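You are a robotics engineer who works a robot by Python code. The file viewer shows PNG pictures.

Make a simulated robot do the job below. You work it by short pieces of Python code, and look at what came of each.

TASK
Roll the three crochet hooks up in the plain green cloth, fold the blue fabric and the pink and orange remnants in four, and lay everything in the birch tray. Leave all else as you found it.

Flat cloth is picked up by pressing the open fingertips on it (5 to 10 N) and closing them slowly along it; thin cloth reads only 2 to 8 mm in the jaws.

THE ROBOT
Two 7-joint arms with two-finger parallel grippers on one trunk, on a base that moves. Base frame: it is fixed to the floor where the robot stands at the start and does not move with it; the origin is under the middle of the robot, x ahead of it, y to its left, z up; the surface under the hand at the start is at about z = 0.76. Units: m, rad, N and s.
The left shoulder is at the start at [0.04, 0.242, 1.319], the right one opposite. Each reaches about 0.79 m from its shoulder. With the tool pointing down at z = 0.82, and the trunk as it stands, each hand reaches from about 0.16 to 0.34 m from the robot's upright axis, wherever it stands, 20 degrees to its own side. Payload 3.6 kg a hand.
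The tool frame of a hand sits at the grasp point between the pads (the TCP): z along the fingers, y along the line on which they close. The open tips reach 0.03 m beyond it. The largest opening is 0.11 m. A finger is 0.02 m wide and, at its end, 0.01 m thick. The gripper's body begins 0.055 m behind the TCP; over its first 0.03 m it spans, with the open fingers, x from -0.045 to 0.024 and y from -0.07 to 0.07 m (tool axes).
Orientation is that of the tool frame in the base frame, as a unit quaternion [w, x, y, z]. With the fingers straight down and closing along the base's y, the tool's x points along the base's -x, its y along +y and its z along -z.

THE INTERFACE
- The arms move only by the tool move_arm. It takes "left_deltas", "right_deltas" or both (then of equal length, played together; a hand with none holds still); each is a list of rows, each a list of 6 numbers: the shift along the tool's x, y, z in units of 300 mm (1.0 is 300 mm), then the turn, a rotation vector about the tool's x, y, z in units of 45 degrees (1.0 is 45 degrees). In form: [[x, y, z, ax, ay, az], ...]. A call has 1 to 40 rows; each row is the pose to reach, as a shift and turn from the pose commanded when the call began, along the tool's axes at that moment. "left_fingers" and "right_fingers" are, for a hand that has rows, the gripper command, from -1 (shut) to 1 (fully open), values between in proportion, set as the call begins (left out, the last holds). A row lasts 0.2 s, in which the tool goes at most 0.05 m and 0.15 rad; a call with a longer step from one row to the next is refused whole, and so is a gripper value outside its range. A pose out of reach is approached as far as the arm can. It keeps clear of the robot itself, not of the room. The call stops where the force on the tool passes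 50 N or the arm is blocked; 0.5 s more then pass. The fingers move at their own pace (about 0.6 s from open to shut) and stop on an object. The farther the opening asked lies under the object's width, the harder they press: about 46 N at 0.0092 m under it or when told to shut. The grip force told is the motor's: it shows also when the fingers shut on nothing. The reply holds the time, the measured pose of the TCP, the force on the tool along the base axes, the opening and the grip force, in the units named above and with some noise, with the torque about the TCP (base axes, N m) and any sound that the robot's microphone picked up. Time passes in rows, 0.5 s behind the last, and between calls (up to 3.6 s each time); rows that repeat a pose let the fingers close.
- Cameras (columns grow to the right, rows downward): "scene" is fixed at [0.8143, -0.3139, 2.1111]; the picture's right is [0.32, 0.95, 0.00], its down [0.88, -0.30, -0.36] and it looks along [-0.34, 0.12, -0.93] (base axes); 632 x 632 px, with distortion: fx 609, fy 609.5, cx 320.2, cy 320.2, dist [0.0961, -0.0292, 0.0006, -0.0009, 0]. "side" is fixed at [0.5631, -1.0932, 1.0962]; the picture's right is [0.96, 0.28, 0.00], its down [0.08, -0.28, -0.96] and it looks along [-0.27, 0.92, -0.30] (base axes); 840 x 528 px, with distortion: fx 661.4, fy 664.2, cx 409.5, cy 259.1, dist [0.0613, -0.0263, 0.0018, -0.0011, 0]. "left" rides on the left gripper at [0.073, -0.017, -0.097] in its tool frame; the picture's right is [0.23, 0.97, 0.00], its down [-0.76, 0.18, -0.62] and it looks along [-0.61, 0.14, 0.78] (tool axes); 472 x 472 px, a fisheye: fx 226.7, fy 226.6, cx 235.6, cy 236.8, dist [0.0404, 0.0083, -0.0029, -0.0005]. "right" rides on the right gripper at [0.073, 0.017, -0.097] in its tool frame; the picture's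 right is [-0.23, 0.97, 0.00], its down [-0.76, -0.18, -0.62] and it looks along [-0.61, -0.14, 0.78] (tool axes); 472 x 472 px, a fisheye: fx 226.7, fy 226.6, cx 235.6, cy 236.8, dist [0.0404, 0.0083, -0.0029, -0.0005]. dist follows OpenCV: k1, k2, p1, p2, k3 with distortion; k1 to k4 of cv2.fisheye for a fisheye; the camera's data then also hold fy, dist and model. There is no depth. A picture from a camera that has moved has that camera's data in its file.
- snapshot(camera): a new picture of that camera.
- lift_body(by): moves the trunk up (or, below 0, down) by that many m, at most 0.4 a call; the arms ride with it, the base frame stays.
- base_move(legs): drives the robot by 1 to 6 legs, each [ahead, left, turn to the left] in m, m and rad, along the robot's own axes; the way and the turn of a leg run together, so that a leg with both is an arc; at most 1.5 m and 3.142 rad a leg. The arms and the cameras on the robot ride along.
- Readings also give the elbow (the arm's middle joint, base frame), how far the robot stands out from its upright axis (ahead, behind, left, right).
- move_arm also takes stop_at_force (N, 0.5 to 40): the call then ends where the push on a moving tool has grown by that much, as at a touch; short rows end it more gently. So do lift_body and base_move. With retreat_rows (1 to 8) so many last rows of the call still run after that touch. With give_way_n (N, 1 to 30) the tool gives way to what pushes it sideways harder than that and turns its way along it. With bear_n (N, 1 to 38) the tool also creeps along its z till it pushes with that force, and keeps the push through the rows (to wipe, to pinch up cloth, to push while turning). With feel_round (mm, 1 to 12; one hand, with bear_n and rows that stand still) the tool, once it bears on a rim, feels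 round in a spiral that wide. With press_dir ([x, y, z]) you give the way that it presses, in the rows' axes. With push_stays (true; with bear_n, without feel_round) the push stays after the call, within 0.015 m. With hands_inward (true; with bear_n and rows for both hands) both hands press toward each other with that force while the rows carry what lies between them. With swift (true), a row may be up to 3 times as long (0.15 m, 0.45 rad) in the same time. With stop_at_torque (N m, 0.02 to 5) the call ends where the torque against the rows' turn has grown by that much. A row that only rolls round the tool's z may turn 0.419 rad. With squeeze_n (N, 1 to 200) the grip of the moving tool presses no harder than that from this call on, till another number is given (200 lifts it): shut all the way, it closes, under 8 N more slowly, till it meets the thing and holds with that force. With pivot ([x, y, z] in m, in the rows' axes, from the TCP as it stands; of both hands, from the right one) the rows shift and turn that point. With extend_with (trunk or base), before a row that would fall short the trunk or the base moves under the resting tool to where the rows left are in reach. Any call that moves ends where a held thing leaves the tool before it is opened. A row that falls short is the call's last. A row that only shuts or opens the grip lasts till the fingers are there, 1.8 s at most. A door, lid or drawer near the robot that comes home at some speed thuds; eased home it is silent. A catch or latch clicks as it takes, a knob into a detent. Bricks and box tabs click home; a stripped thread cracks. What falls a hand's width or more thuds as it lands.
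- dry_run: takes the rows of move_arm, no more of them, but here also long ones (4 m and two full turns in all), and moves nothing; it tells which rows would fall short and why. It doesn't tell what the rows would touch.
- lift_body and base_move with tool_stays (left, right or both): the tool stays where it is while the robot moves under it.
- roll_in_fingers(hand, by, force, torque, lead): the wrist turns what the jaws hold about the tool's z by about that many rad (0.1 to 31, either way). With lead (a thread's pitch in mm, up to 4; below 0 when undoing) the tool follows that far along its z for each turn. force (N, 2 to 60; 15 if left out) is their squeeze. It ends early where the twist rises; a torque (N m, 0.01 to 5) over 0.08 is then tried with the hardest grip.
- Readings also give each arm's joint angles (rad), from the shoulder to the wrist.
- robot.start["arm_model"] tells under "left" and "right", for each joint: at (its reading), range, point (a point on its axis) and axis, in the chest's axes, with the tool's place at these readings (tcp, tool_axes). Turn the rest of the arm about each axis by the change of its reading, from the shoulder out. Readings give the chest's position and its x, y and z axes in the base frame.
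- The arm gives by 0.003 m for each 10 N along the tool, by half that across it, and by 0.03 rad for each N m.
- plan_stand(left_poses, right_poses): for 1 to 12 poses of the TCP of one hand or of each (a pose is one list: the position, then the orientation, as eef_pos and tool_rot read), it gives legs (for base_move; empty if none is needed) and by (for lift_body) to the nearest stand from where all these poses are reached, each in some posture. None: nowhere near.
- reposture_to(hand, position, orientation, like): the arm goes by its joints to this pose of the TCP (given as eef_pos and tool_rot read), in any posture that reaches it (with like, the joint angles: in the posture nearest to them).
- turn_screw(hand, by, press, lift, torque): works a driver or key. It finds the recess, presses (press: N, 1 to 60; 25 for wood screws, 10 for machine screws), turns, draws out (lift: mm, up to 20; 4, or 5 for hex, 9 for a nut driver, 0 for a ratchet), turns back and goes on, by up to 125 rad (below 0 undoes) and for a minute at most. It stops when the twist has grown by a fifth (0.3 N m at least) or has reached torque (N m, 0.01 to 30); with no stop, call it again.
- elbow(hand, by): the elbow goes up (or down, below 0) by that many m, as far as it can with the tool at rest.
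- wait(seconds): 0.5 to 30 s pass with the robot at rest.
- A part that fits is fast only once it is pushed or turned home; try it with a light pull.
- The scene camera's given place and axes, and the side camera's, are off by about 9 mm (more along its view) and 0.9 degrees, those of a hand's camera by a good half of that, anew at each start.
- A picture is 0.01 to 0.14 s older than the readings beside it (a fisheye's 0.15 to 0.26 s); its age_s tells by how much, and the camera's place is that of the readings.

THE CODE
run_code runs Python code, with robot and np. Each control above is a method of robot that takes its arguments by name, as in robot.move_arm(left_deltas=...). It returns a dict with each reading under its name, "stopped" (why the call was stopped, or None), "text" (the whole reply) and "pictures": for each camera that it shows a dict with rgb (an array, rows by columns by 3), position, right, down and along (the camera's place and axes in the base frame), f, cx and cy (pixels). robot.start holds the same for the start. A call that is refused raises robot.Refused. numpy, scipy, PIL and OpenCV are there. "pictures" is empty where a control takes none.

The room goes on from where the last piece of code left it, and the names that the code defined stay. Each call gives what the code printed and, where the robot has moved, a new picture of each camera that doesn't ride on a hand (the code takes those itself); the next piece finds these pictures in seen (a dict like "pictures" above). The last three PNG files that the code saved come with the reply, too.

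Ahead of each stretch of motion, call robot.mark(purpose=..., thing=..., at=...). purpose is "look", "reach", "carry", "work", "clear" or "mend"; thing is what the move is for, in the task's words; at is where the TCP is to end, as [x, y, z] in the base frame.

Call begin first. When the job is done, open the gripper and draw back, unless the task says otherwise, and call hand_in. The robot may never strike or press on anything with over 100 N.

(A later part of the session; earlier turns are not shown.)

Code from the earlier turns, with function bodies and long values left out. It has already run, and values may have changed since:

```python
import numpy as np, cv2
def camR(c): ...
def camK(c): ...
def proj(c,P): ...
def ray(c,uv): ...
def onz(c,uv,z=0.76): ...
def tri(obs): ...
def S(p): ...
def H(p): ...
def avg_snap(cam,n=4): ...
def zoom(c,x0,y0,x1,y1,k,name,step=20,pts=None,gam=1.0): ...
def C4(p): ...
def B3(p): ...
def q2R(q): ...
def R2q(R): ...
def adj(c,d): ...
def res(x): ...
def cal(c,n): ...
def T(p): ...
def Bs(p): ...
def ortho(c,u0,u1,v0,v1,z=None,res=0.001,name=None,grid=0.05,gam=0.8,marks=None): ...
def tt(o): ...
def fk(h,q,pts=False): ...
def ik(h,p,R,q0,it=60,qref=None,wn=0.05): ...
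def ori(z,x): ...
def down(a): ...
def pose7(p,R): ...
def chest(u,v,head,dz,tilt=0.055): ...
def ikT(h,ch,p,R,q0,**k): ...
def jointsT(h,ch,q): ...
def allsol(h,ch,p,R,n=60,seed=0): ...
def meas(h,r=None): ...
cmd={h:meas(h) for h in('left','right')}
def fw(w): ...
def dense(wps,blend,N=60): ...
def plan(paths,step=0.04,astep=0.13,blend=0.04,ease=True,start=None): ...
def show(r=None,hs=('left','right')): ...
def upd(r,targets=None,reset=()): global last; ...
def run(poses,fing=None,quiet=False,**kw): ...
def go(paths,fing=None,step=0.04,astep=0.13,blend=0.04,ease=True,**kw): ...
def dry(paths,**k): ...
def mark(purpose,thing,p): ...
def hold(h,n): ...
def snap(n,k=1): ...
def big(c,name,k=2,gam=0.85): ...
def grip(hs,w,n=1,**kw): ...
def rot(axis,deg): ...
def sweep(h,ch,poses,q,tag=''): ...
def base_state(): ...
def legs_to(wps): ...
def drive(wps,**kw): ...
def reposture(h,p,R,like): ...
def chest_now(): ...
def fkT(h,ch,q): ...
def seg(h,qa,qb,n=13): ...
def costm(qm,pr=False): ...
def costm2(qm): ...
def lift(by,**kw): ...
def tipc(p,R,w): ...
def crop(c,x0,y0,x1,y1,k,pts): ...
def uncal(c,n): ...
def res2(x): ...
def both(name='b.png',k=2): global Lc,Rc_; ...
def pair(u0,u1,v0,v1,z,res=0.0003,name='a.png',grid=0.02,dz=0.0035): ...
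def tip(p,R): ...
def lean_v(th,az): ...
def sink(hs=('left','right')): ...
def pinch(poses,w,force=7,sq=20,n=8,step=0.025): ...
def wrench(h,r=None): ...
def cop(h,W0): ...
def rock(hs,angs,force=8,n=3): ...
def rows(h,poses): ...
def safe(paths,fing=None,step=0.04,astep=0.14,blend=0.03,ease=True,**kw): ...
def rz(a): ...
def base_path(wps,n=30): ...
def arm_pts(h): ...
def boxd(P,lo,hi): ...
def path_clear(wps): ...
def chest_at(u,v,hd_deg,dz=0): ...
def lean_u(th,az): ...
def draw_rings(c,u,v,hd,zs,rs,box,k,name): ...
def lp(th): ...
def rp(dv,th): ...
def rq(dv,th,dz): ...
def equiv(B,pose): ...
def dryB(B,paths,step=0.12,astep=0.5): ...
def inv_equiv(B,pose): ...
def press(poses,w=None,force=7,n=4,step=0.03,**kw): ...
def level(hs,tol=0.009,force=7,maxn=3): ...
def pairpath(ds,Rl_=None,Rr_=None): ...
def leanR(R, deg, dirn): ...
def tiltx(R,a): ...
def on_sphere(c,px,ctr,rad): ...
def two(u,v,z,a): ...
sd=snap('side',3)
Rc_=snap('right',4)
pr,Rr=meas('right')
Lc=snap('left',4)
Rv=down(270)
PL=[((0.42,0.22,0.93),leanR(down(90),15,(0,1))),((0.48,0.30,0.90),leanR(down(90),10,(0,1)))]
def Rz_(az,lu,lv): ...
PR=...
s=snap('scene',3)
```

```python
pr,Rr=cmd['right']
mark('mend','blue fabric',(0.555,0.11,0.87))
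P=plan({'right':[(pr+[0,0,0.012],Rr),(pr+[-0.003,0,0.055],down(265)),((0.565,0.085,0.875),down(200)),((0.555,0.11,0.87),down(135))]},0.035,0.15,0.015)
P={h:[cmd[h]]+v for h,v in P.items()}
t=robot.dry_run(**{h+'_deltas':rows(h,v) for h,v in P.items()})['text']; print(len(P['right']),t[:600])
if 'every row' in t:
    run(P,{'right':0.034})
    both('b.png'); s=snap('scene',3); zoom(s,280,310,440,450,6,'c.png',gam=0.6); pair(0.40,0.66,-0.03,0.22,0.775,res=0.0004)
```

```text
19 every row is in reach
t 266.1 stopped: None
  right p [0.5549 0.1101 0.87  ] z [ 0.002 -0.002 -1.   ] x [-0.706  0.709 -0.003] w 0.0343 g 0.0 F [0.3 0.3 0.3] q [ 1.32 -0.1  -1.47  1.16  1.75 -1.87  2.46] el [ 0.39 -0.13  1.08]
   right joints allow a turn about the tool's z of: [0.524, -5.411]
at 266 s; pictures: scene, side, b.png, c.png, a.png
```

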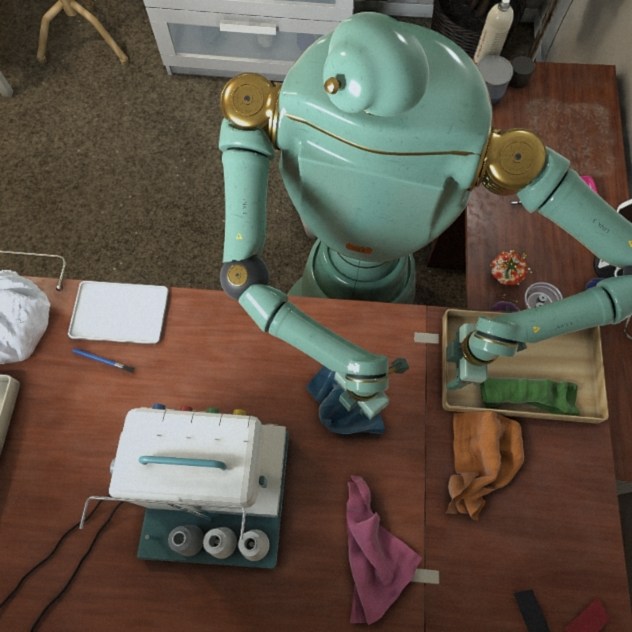

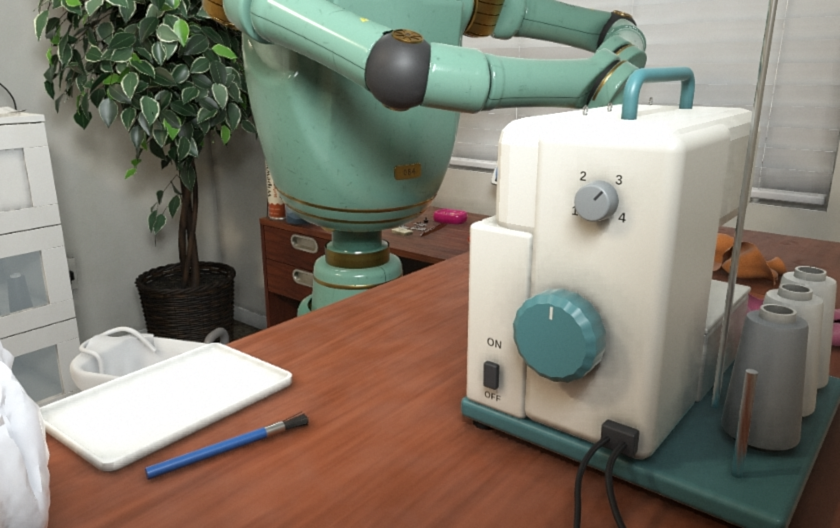

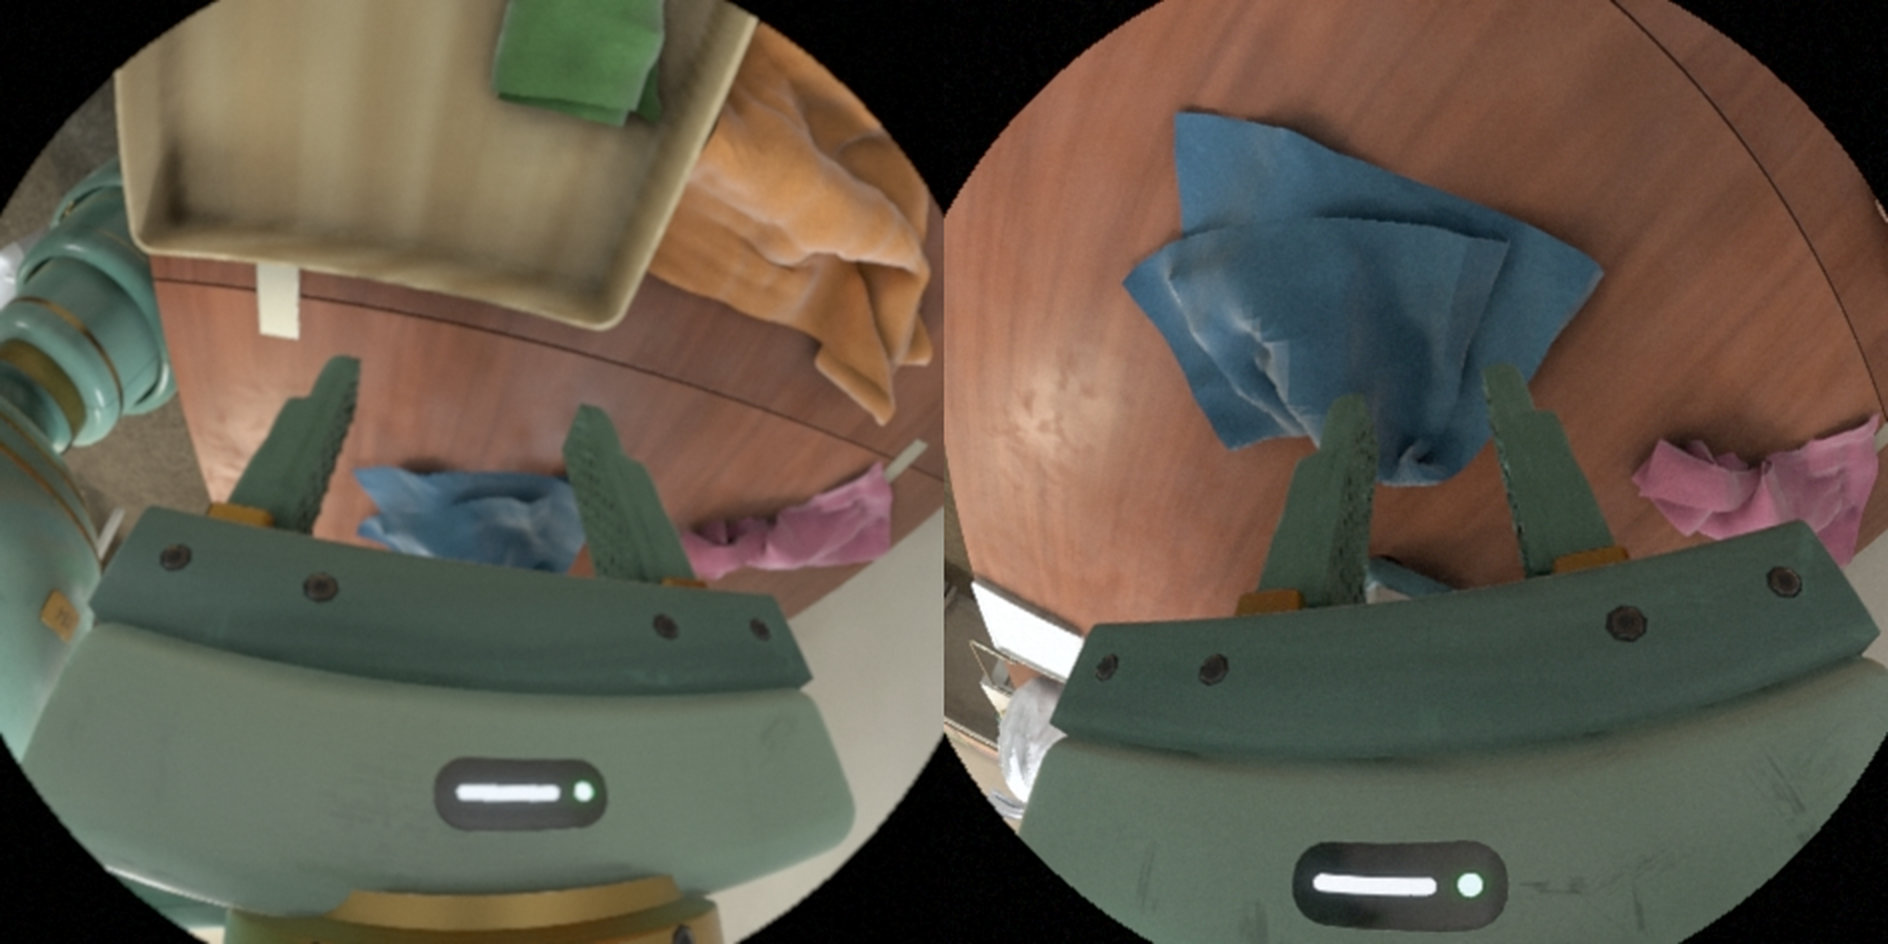

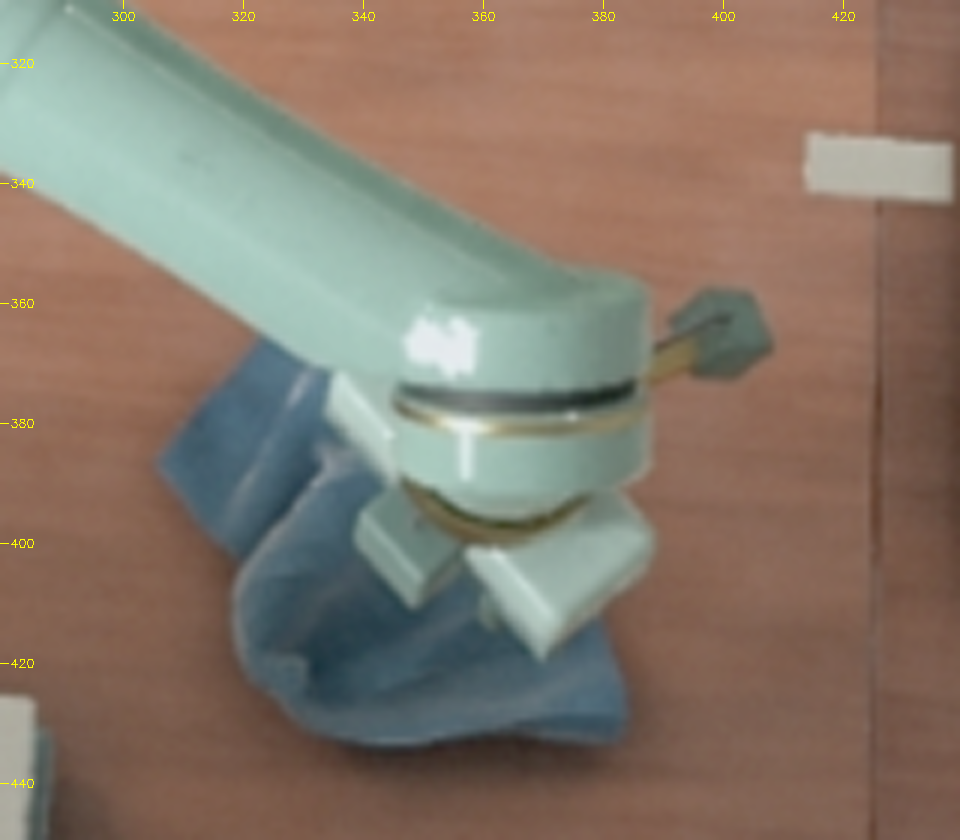

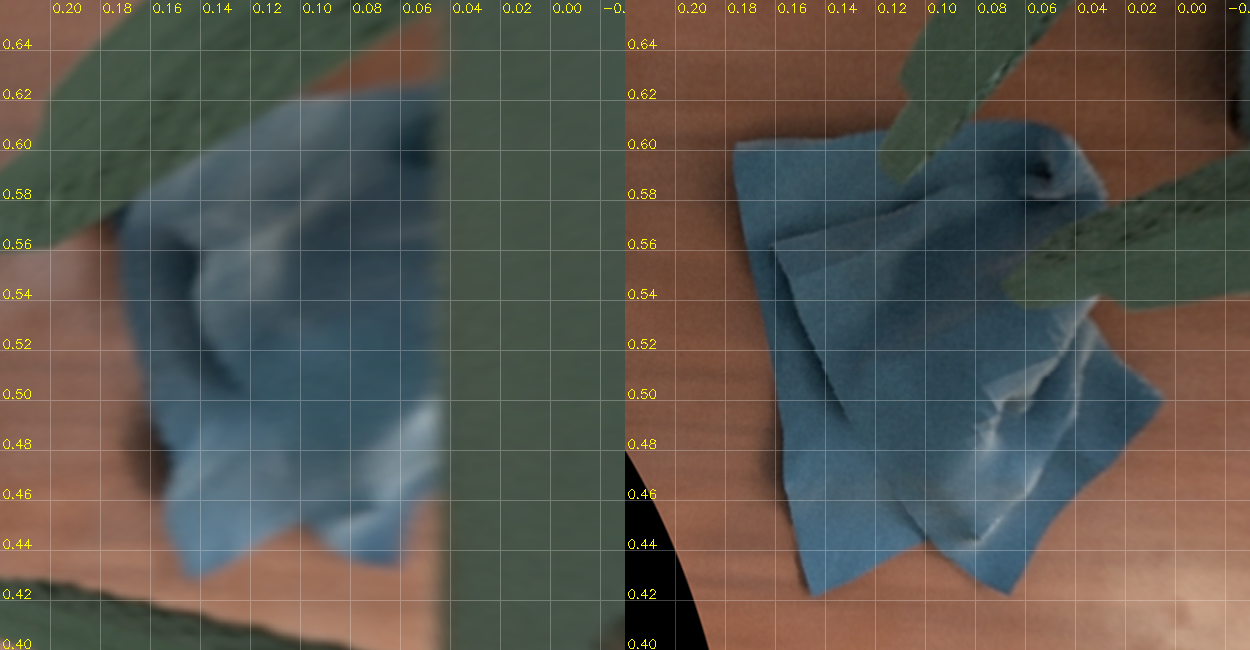

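```python
def hdir(a): return np.array([np.cos(np.radians(a)),np.sin(np.radians(a)),0.0])
def close_shift(spec,n=None,**kw):
    # spec: {hand:(shift vector, opening)}; shift spread over the closing time
    n=n or int(max(w for d,w in spec.values())/0.0038)+2
    ps={}
    for h,(d,w) in spec.items():
        p,R=cmd[h]; m=max(1.0,w/0.0040)
        ps[h]=[(p+np.array(d)*min(1,max(0,(k-0.3)/m)),R) for k in range(1,n+1)]
    r=run(ps,{h:0.0 for h in spec},squeeze_n=kw.pop('squeeze_n',20),**kw)
    if 'bear_n' in kw: sink(tuple(spec))
    return r
Rg=down(119); pg=np.array([0.557,0.136,0.797])
mark('mend','blue fabric',pg)
r=safe({'right':[(pg+[0,0,0.04],Rg),(pg,Rg)]},{'right':0.036},step=0.022)
if r is not None:
    both('a.png')
    close_shift({'right':(0.016*hdir(29),0.036)},squeeze_n=14)
    both('b.png')
```

```text
t 267.6 stopped: None
  right p [0.5572 0.1362 0.7966] z [-0.001  0.003 -1.   ] x [-0.486  0.874  0.003] w 0.0343 g 0.0 F [0.3 0.6 0.5] q [ 1.2  -0.25 -1.51  0.85  1.57 -1.66  2.52] el [ 0.37 -0.08  1.05]
   right joints allow a turn about the tool's z of: [0.349, -5.411]
t 270.4 stopped: None
  right p [0.5711 0.1447 0.7972] z [-0.004 -0.001 -1.   ] x [-0.486  0.874  0.002] w 0.0021 g 14.5 F [0.3 0.4 0.5] q [ 1.21 -0.34 -1.49  0.67  1.57 -1.63  2.42] el [ 0.37 -0.05  1.06]
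   right joints allow a turn about the tool's z of: [0.524, -5.411]
at 270 s; pictures: scene, side, a.png, b.png
```

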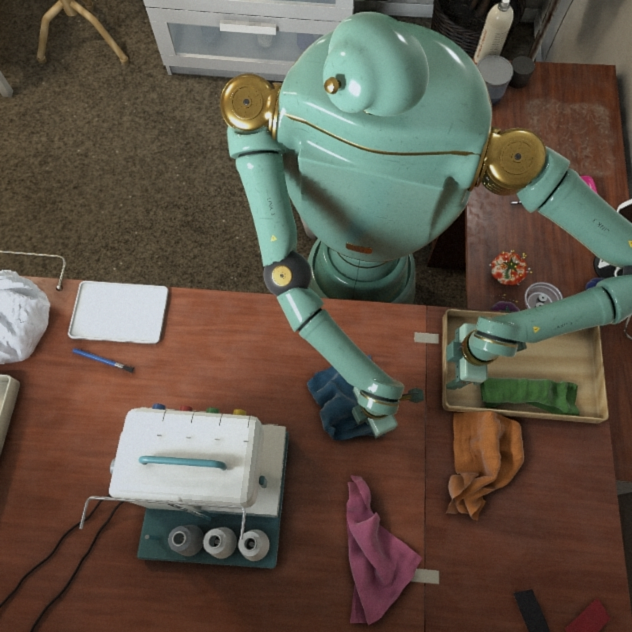

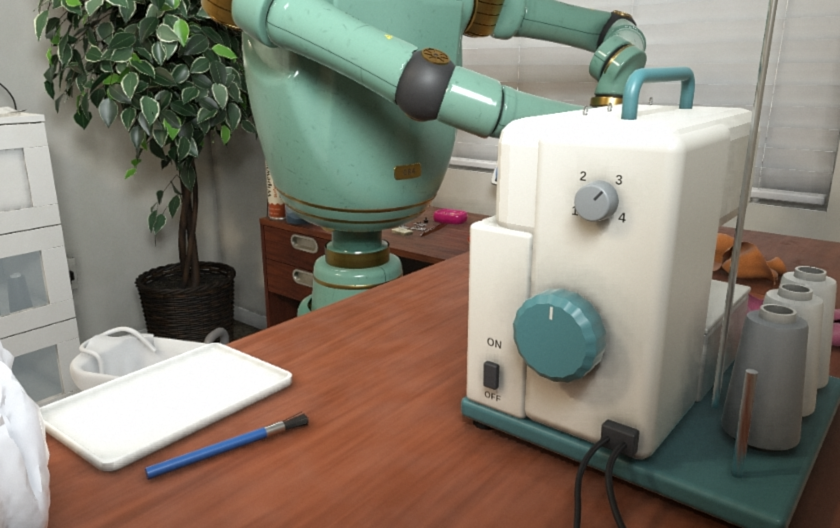

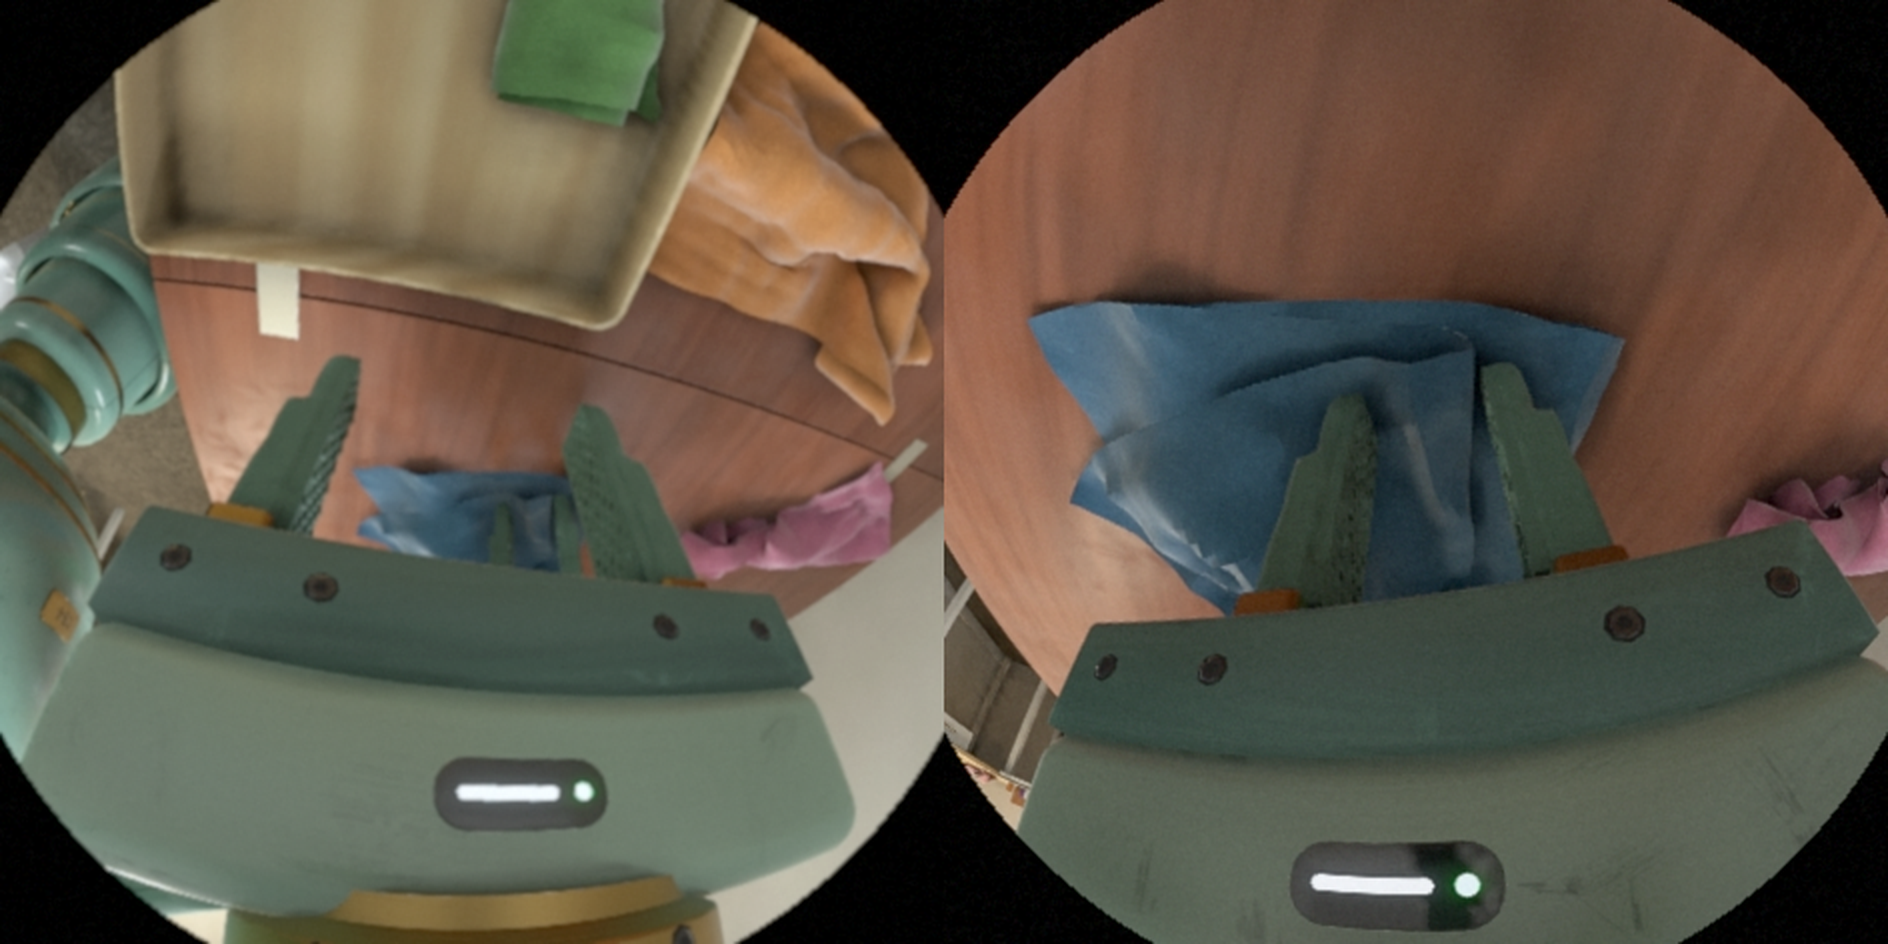

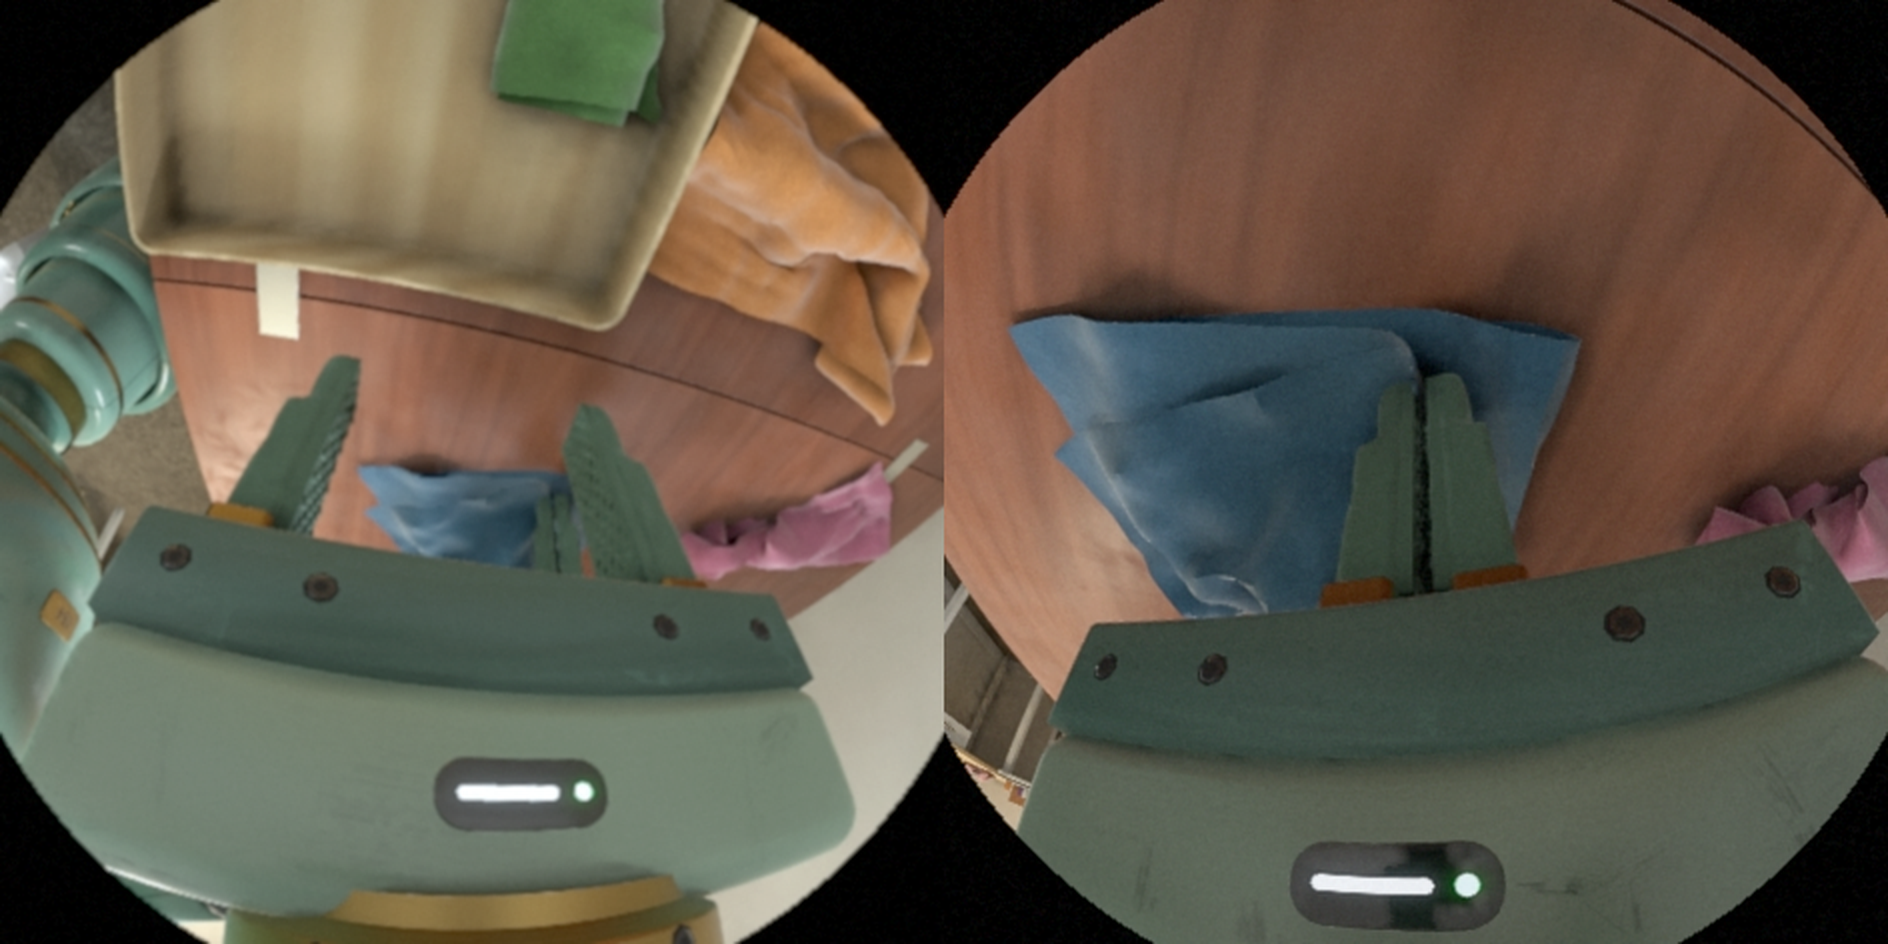

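```python
pr,Rr=cmd['right']; pl,Rl=cmd['left']
mark('mend','blue fabric',(0.515,-0.03,0.87))
r=safe({'right':[((0.56,0.125,0.855),down(140)),((0.53,0.05,0.89),down(200)),((0.515,-0.03,0.87),down(255))],
        'left':[(pl+[0.01,0,0],Rl),((0.55,0.25,0.89),down(90)),((0.585,0.16,0.86),down(90))]},{'left':0.04},step=0.035,astep=0.15,blend=0.03,squeeze_n=20)
both('b.png'); pair(0.40,0.66,-0.06,0.22,0.772,res=0.0004)
```

```text
t 274.4 stopped: None
  right p [ 0.5149 -0.0305  0.8701] z [ 0.001  0.002 -1.   ] x [-0.264 -0.965 -0.002] w 0.0021 g 18.7 F [0.7 0.6 0.3] q [ 1.19  0.36 -1.34  1.66  1.76 -2.01  0.41] el [ 0.35 -0.27  1.05]
  left p [0.5851 0.1601 0.8592] z [-0.004 -0.002 -1.   ] x [-0.     1.    -0.002] w 0.0396 g 0.0 F [-0.4 -0.1  0.1] q [ 1.36  0.53 -1.55  1.6   1.79 -1.7   0.21] el [0.47 0.42 1.1 ]
   left joints allow a turn about the tool's z of: [3.142, -2.793] | right joints allow a turn about the tool's z of: [2.618, -3.491]
at 274 s; pictures: scene, side, b.png, a.png
```

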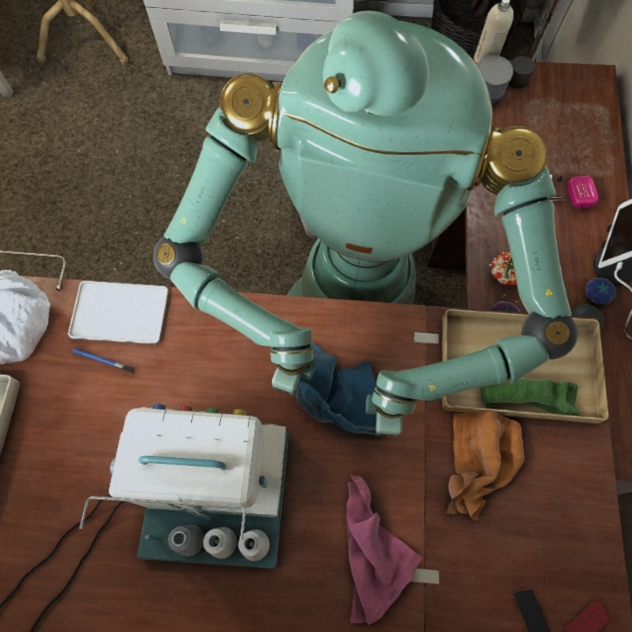

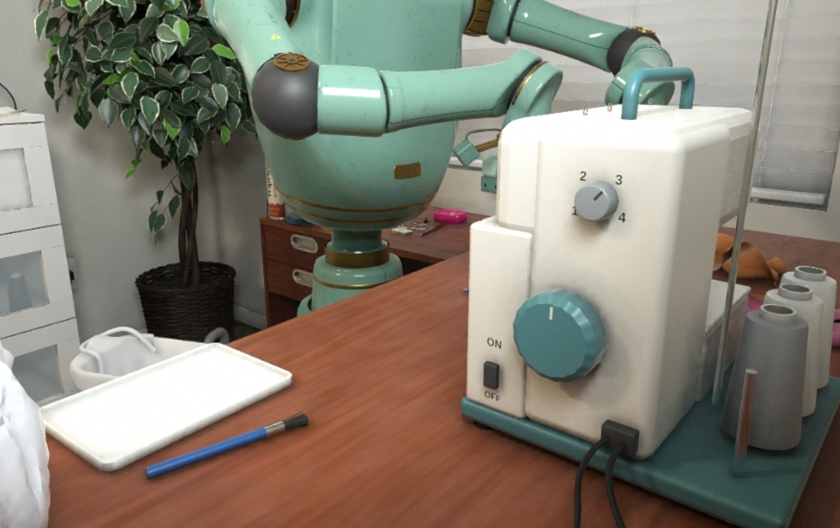

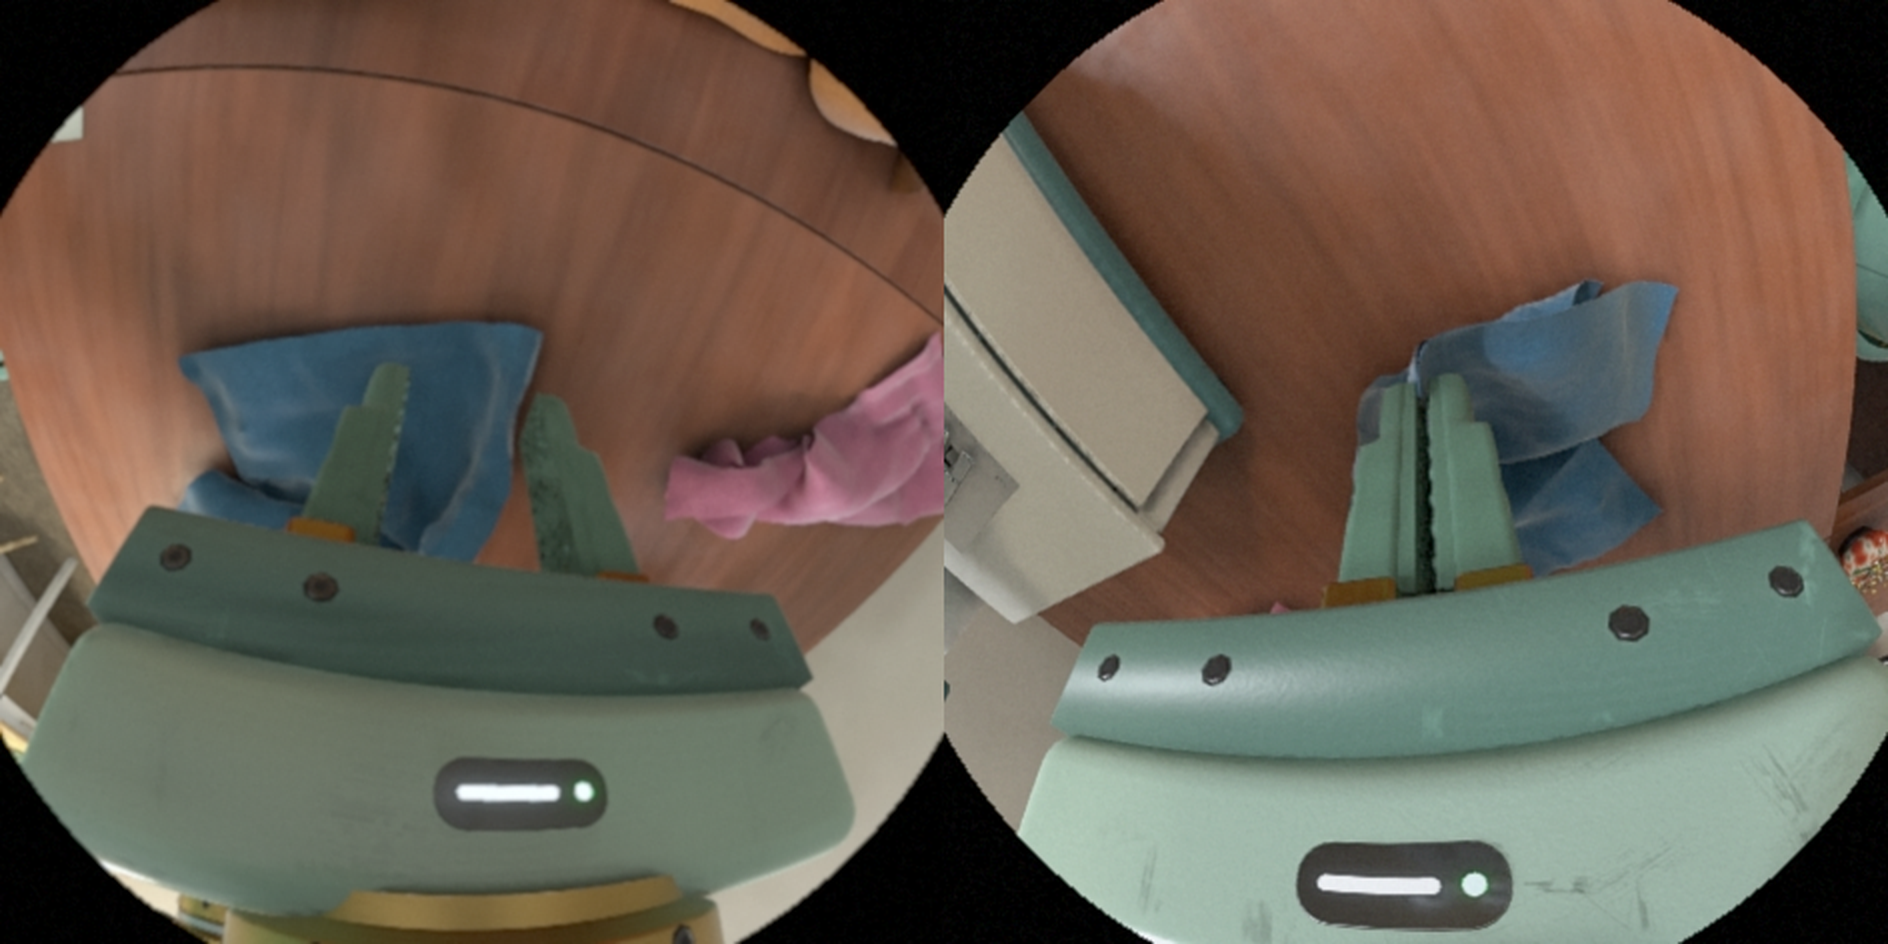

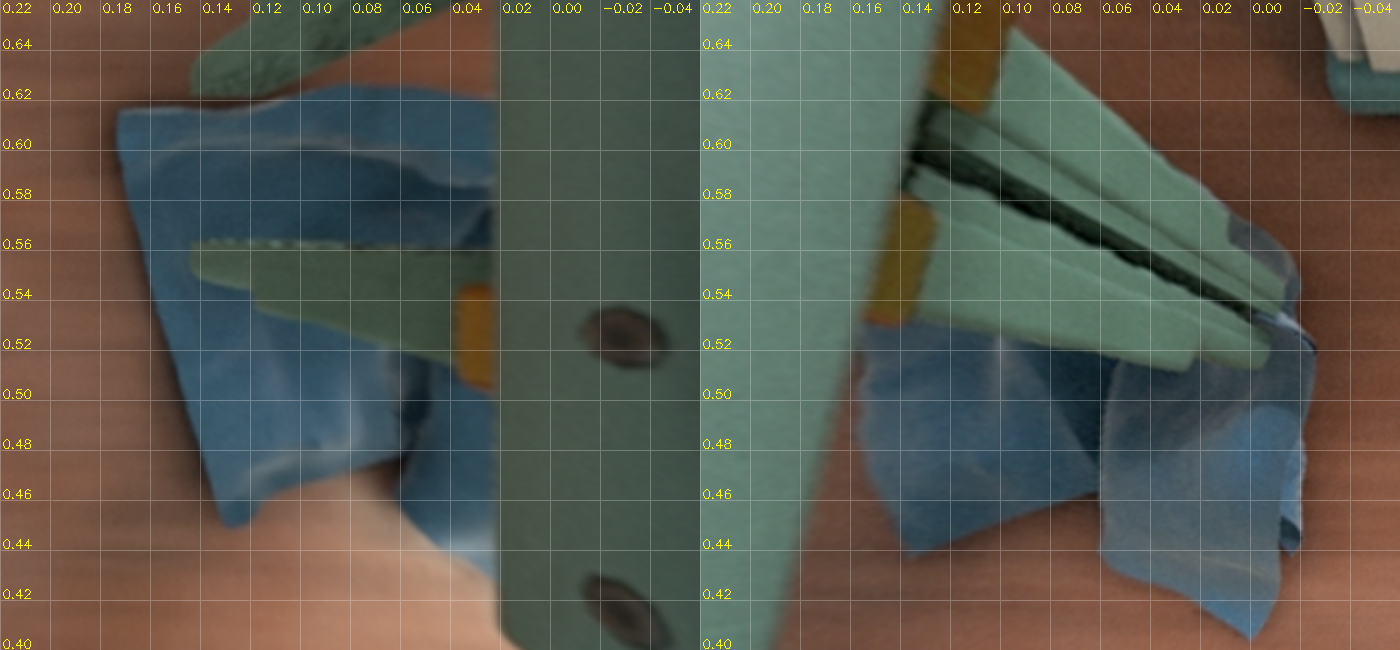

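```python
pg=np.array([0.603,0.150,0.7952]); Rg=down(90)
mark('mend','blue fabric',pg)
r=safe({'left':[(pg+[0,0,0.03],Rg),(pg,Rg)]},{'left':0.037},step=0.02)
if r is not None:
    close_shift({'left':(np.array([-0.016,0,0]),0.037)},squeeze_n=18)
    both('b.png')
```

```text
t 276.5 stopped: None
  left p [0.6028 0.1502 0.7952] z [-0.006  0.006 -1.   ] x [-0.     1.     0.006] w 0.0366 g 0.0 F [-0.4 -0.2  0.2] q [ 1.25  0.42 -1.55  1.36  1.66 -1.59  0.05] el [0.47 0.39 1.07]
   left joints allow a turn about the tool's z of: [2.967, -2.967]
t 279.1 stopped: None
  left p [0.5869 0.1504 0.7963] z [-0.001  0.003 -1.   ] x [-0.     1.     0.003] w 0.0021 g 18.6 F [-0.   0.1  0.9] q [ 1.24  0.45 -1.56  1.44  1.65 -1.59  0.11] el [0.46 0.4  1.07]
   left joints allow a turn about the tool's z of: [2.967, -2.793]
at 279 s; pictures: scene, side, b.png
```

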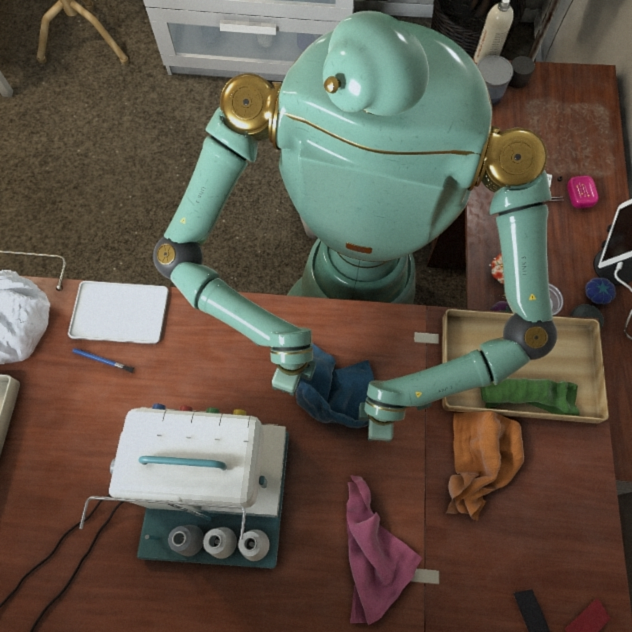

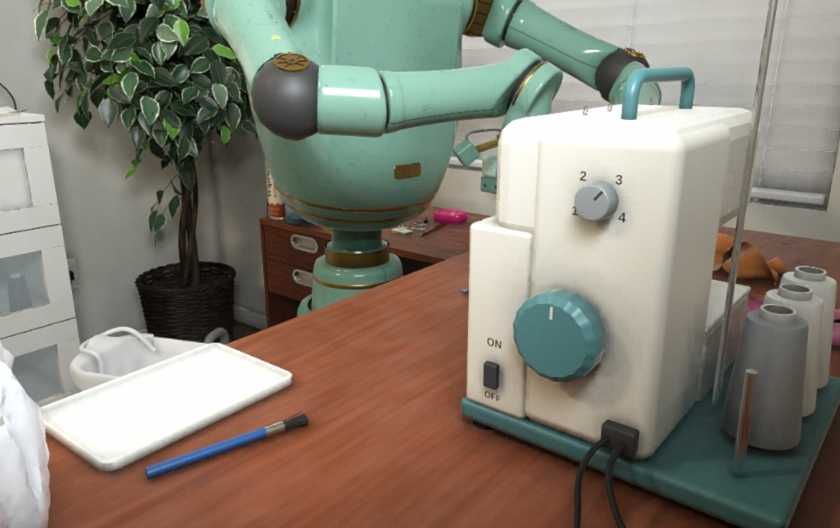

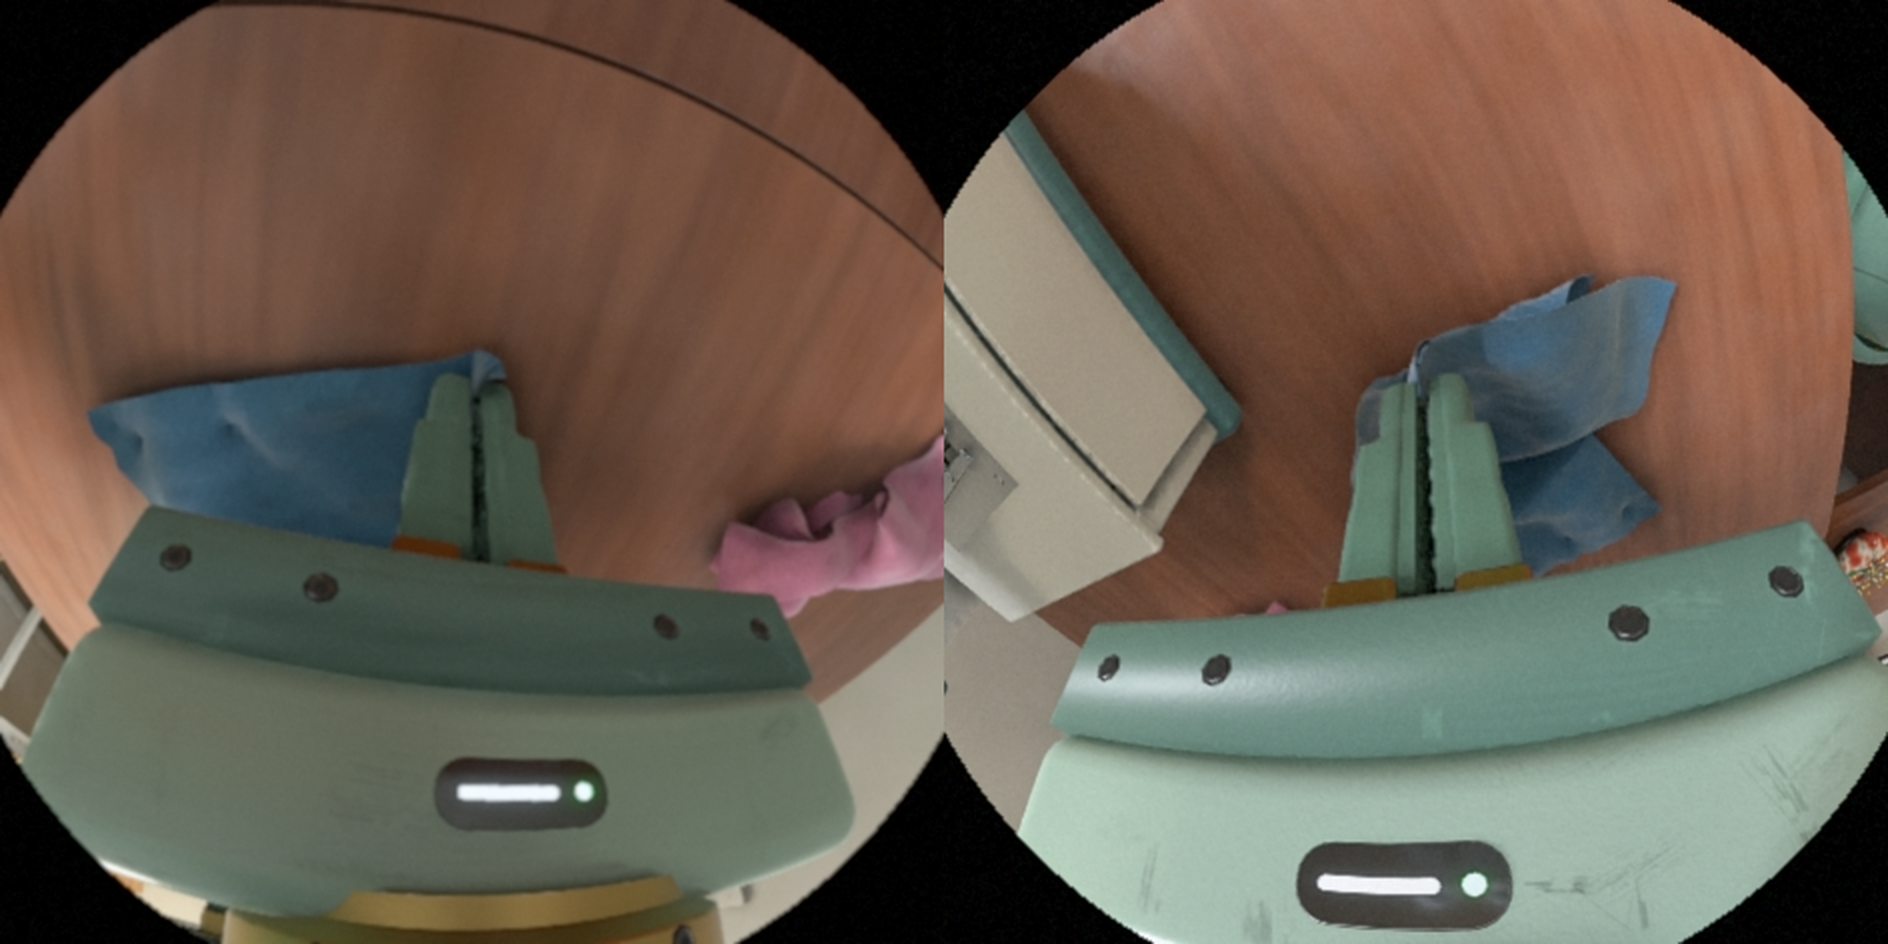

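```python
import inspect
show()
```

```text
t 279.1 stopped: None
  left p [0.5869 0.1504 0.7963] z [-0.001  0.003 -1.   ] x [-0.     1.     0.003] w 0.0021 g 18.6 F [-0.   0.1  0.9] q [ 1.24  0.45 -1.56  1.44  1.65 -1.59  0.11] el [0.46 0.4  1.07]
  right p [ 0.5149 -0.0303  0.8699] z [ 0.001  0.002 -1.   ] x [-0.258 -0.966 -0.002] w 0.0021 g 18.6 F [0.6 0.5 0.1] q [ 1.19  0.36 -1.34  1.66  1.76 -2.01  0.41] el [ 0.35 -0.27  1.05]
   left joints allow a turn about the tool's z of: [2.967, -2.793]
at 279 s; pictures: none, as the robot has not moved
```

```python
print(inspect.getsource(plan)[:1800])
S=snap('scene',3)
ortho(S,0.25,1.05,-0.2,0.68,z=0.765,res=0.001,name='a.png')
both('b.png')
```

```text
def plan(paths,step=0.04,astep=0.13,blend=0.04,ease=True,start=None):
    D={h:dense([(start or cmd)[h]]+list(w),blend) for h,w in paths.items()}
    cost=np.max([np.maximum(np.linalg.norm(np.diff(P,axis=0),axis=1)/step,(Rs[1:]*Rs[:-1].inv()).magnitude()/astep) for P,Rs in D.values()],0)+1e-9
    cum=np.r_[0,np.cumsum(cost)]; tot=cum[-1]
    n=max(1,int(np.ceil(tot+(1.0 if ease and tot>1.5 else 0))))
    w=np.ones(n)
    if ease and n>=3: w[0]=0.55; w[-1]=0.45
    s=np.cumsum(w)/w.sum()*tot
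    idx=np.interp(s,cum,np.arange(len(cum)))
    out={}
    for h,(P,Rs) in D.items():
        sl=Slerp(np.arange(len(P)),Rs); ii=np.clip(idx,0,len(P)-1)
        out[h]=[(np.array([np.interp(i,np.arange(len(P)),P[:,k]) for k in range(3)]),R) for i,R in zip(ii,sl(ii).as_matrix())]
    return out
at 279 s; pictures: a.png, b.png
```

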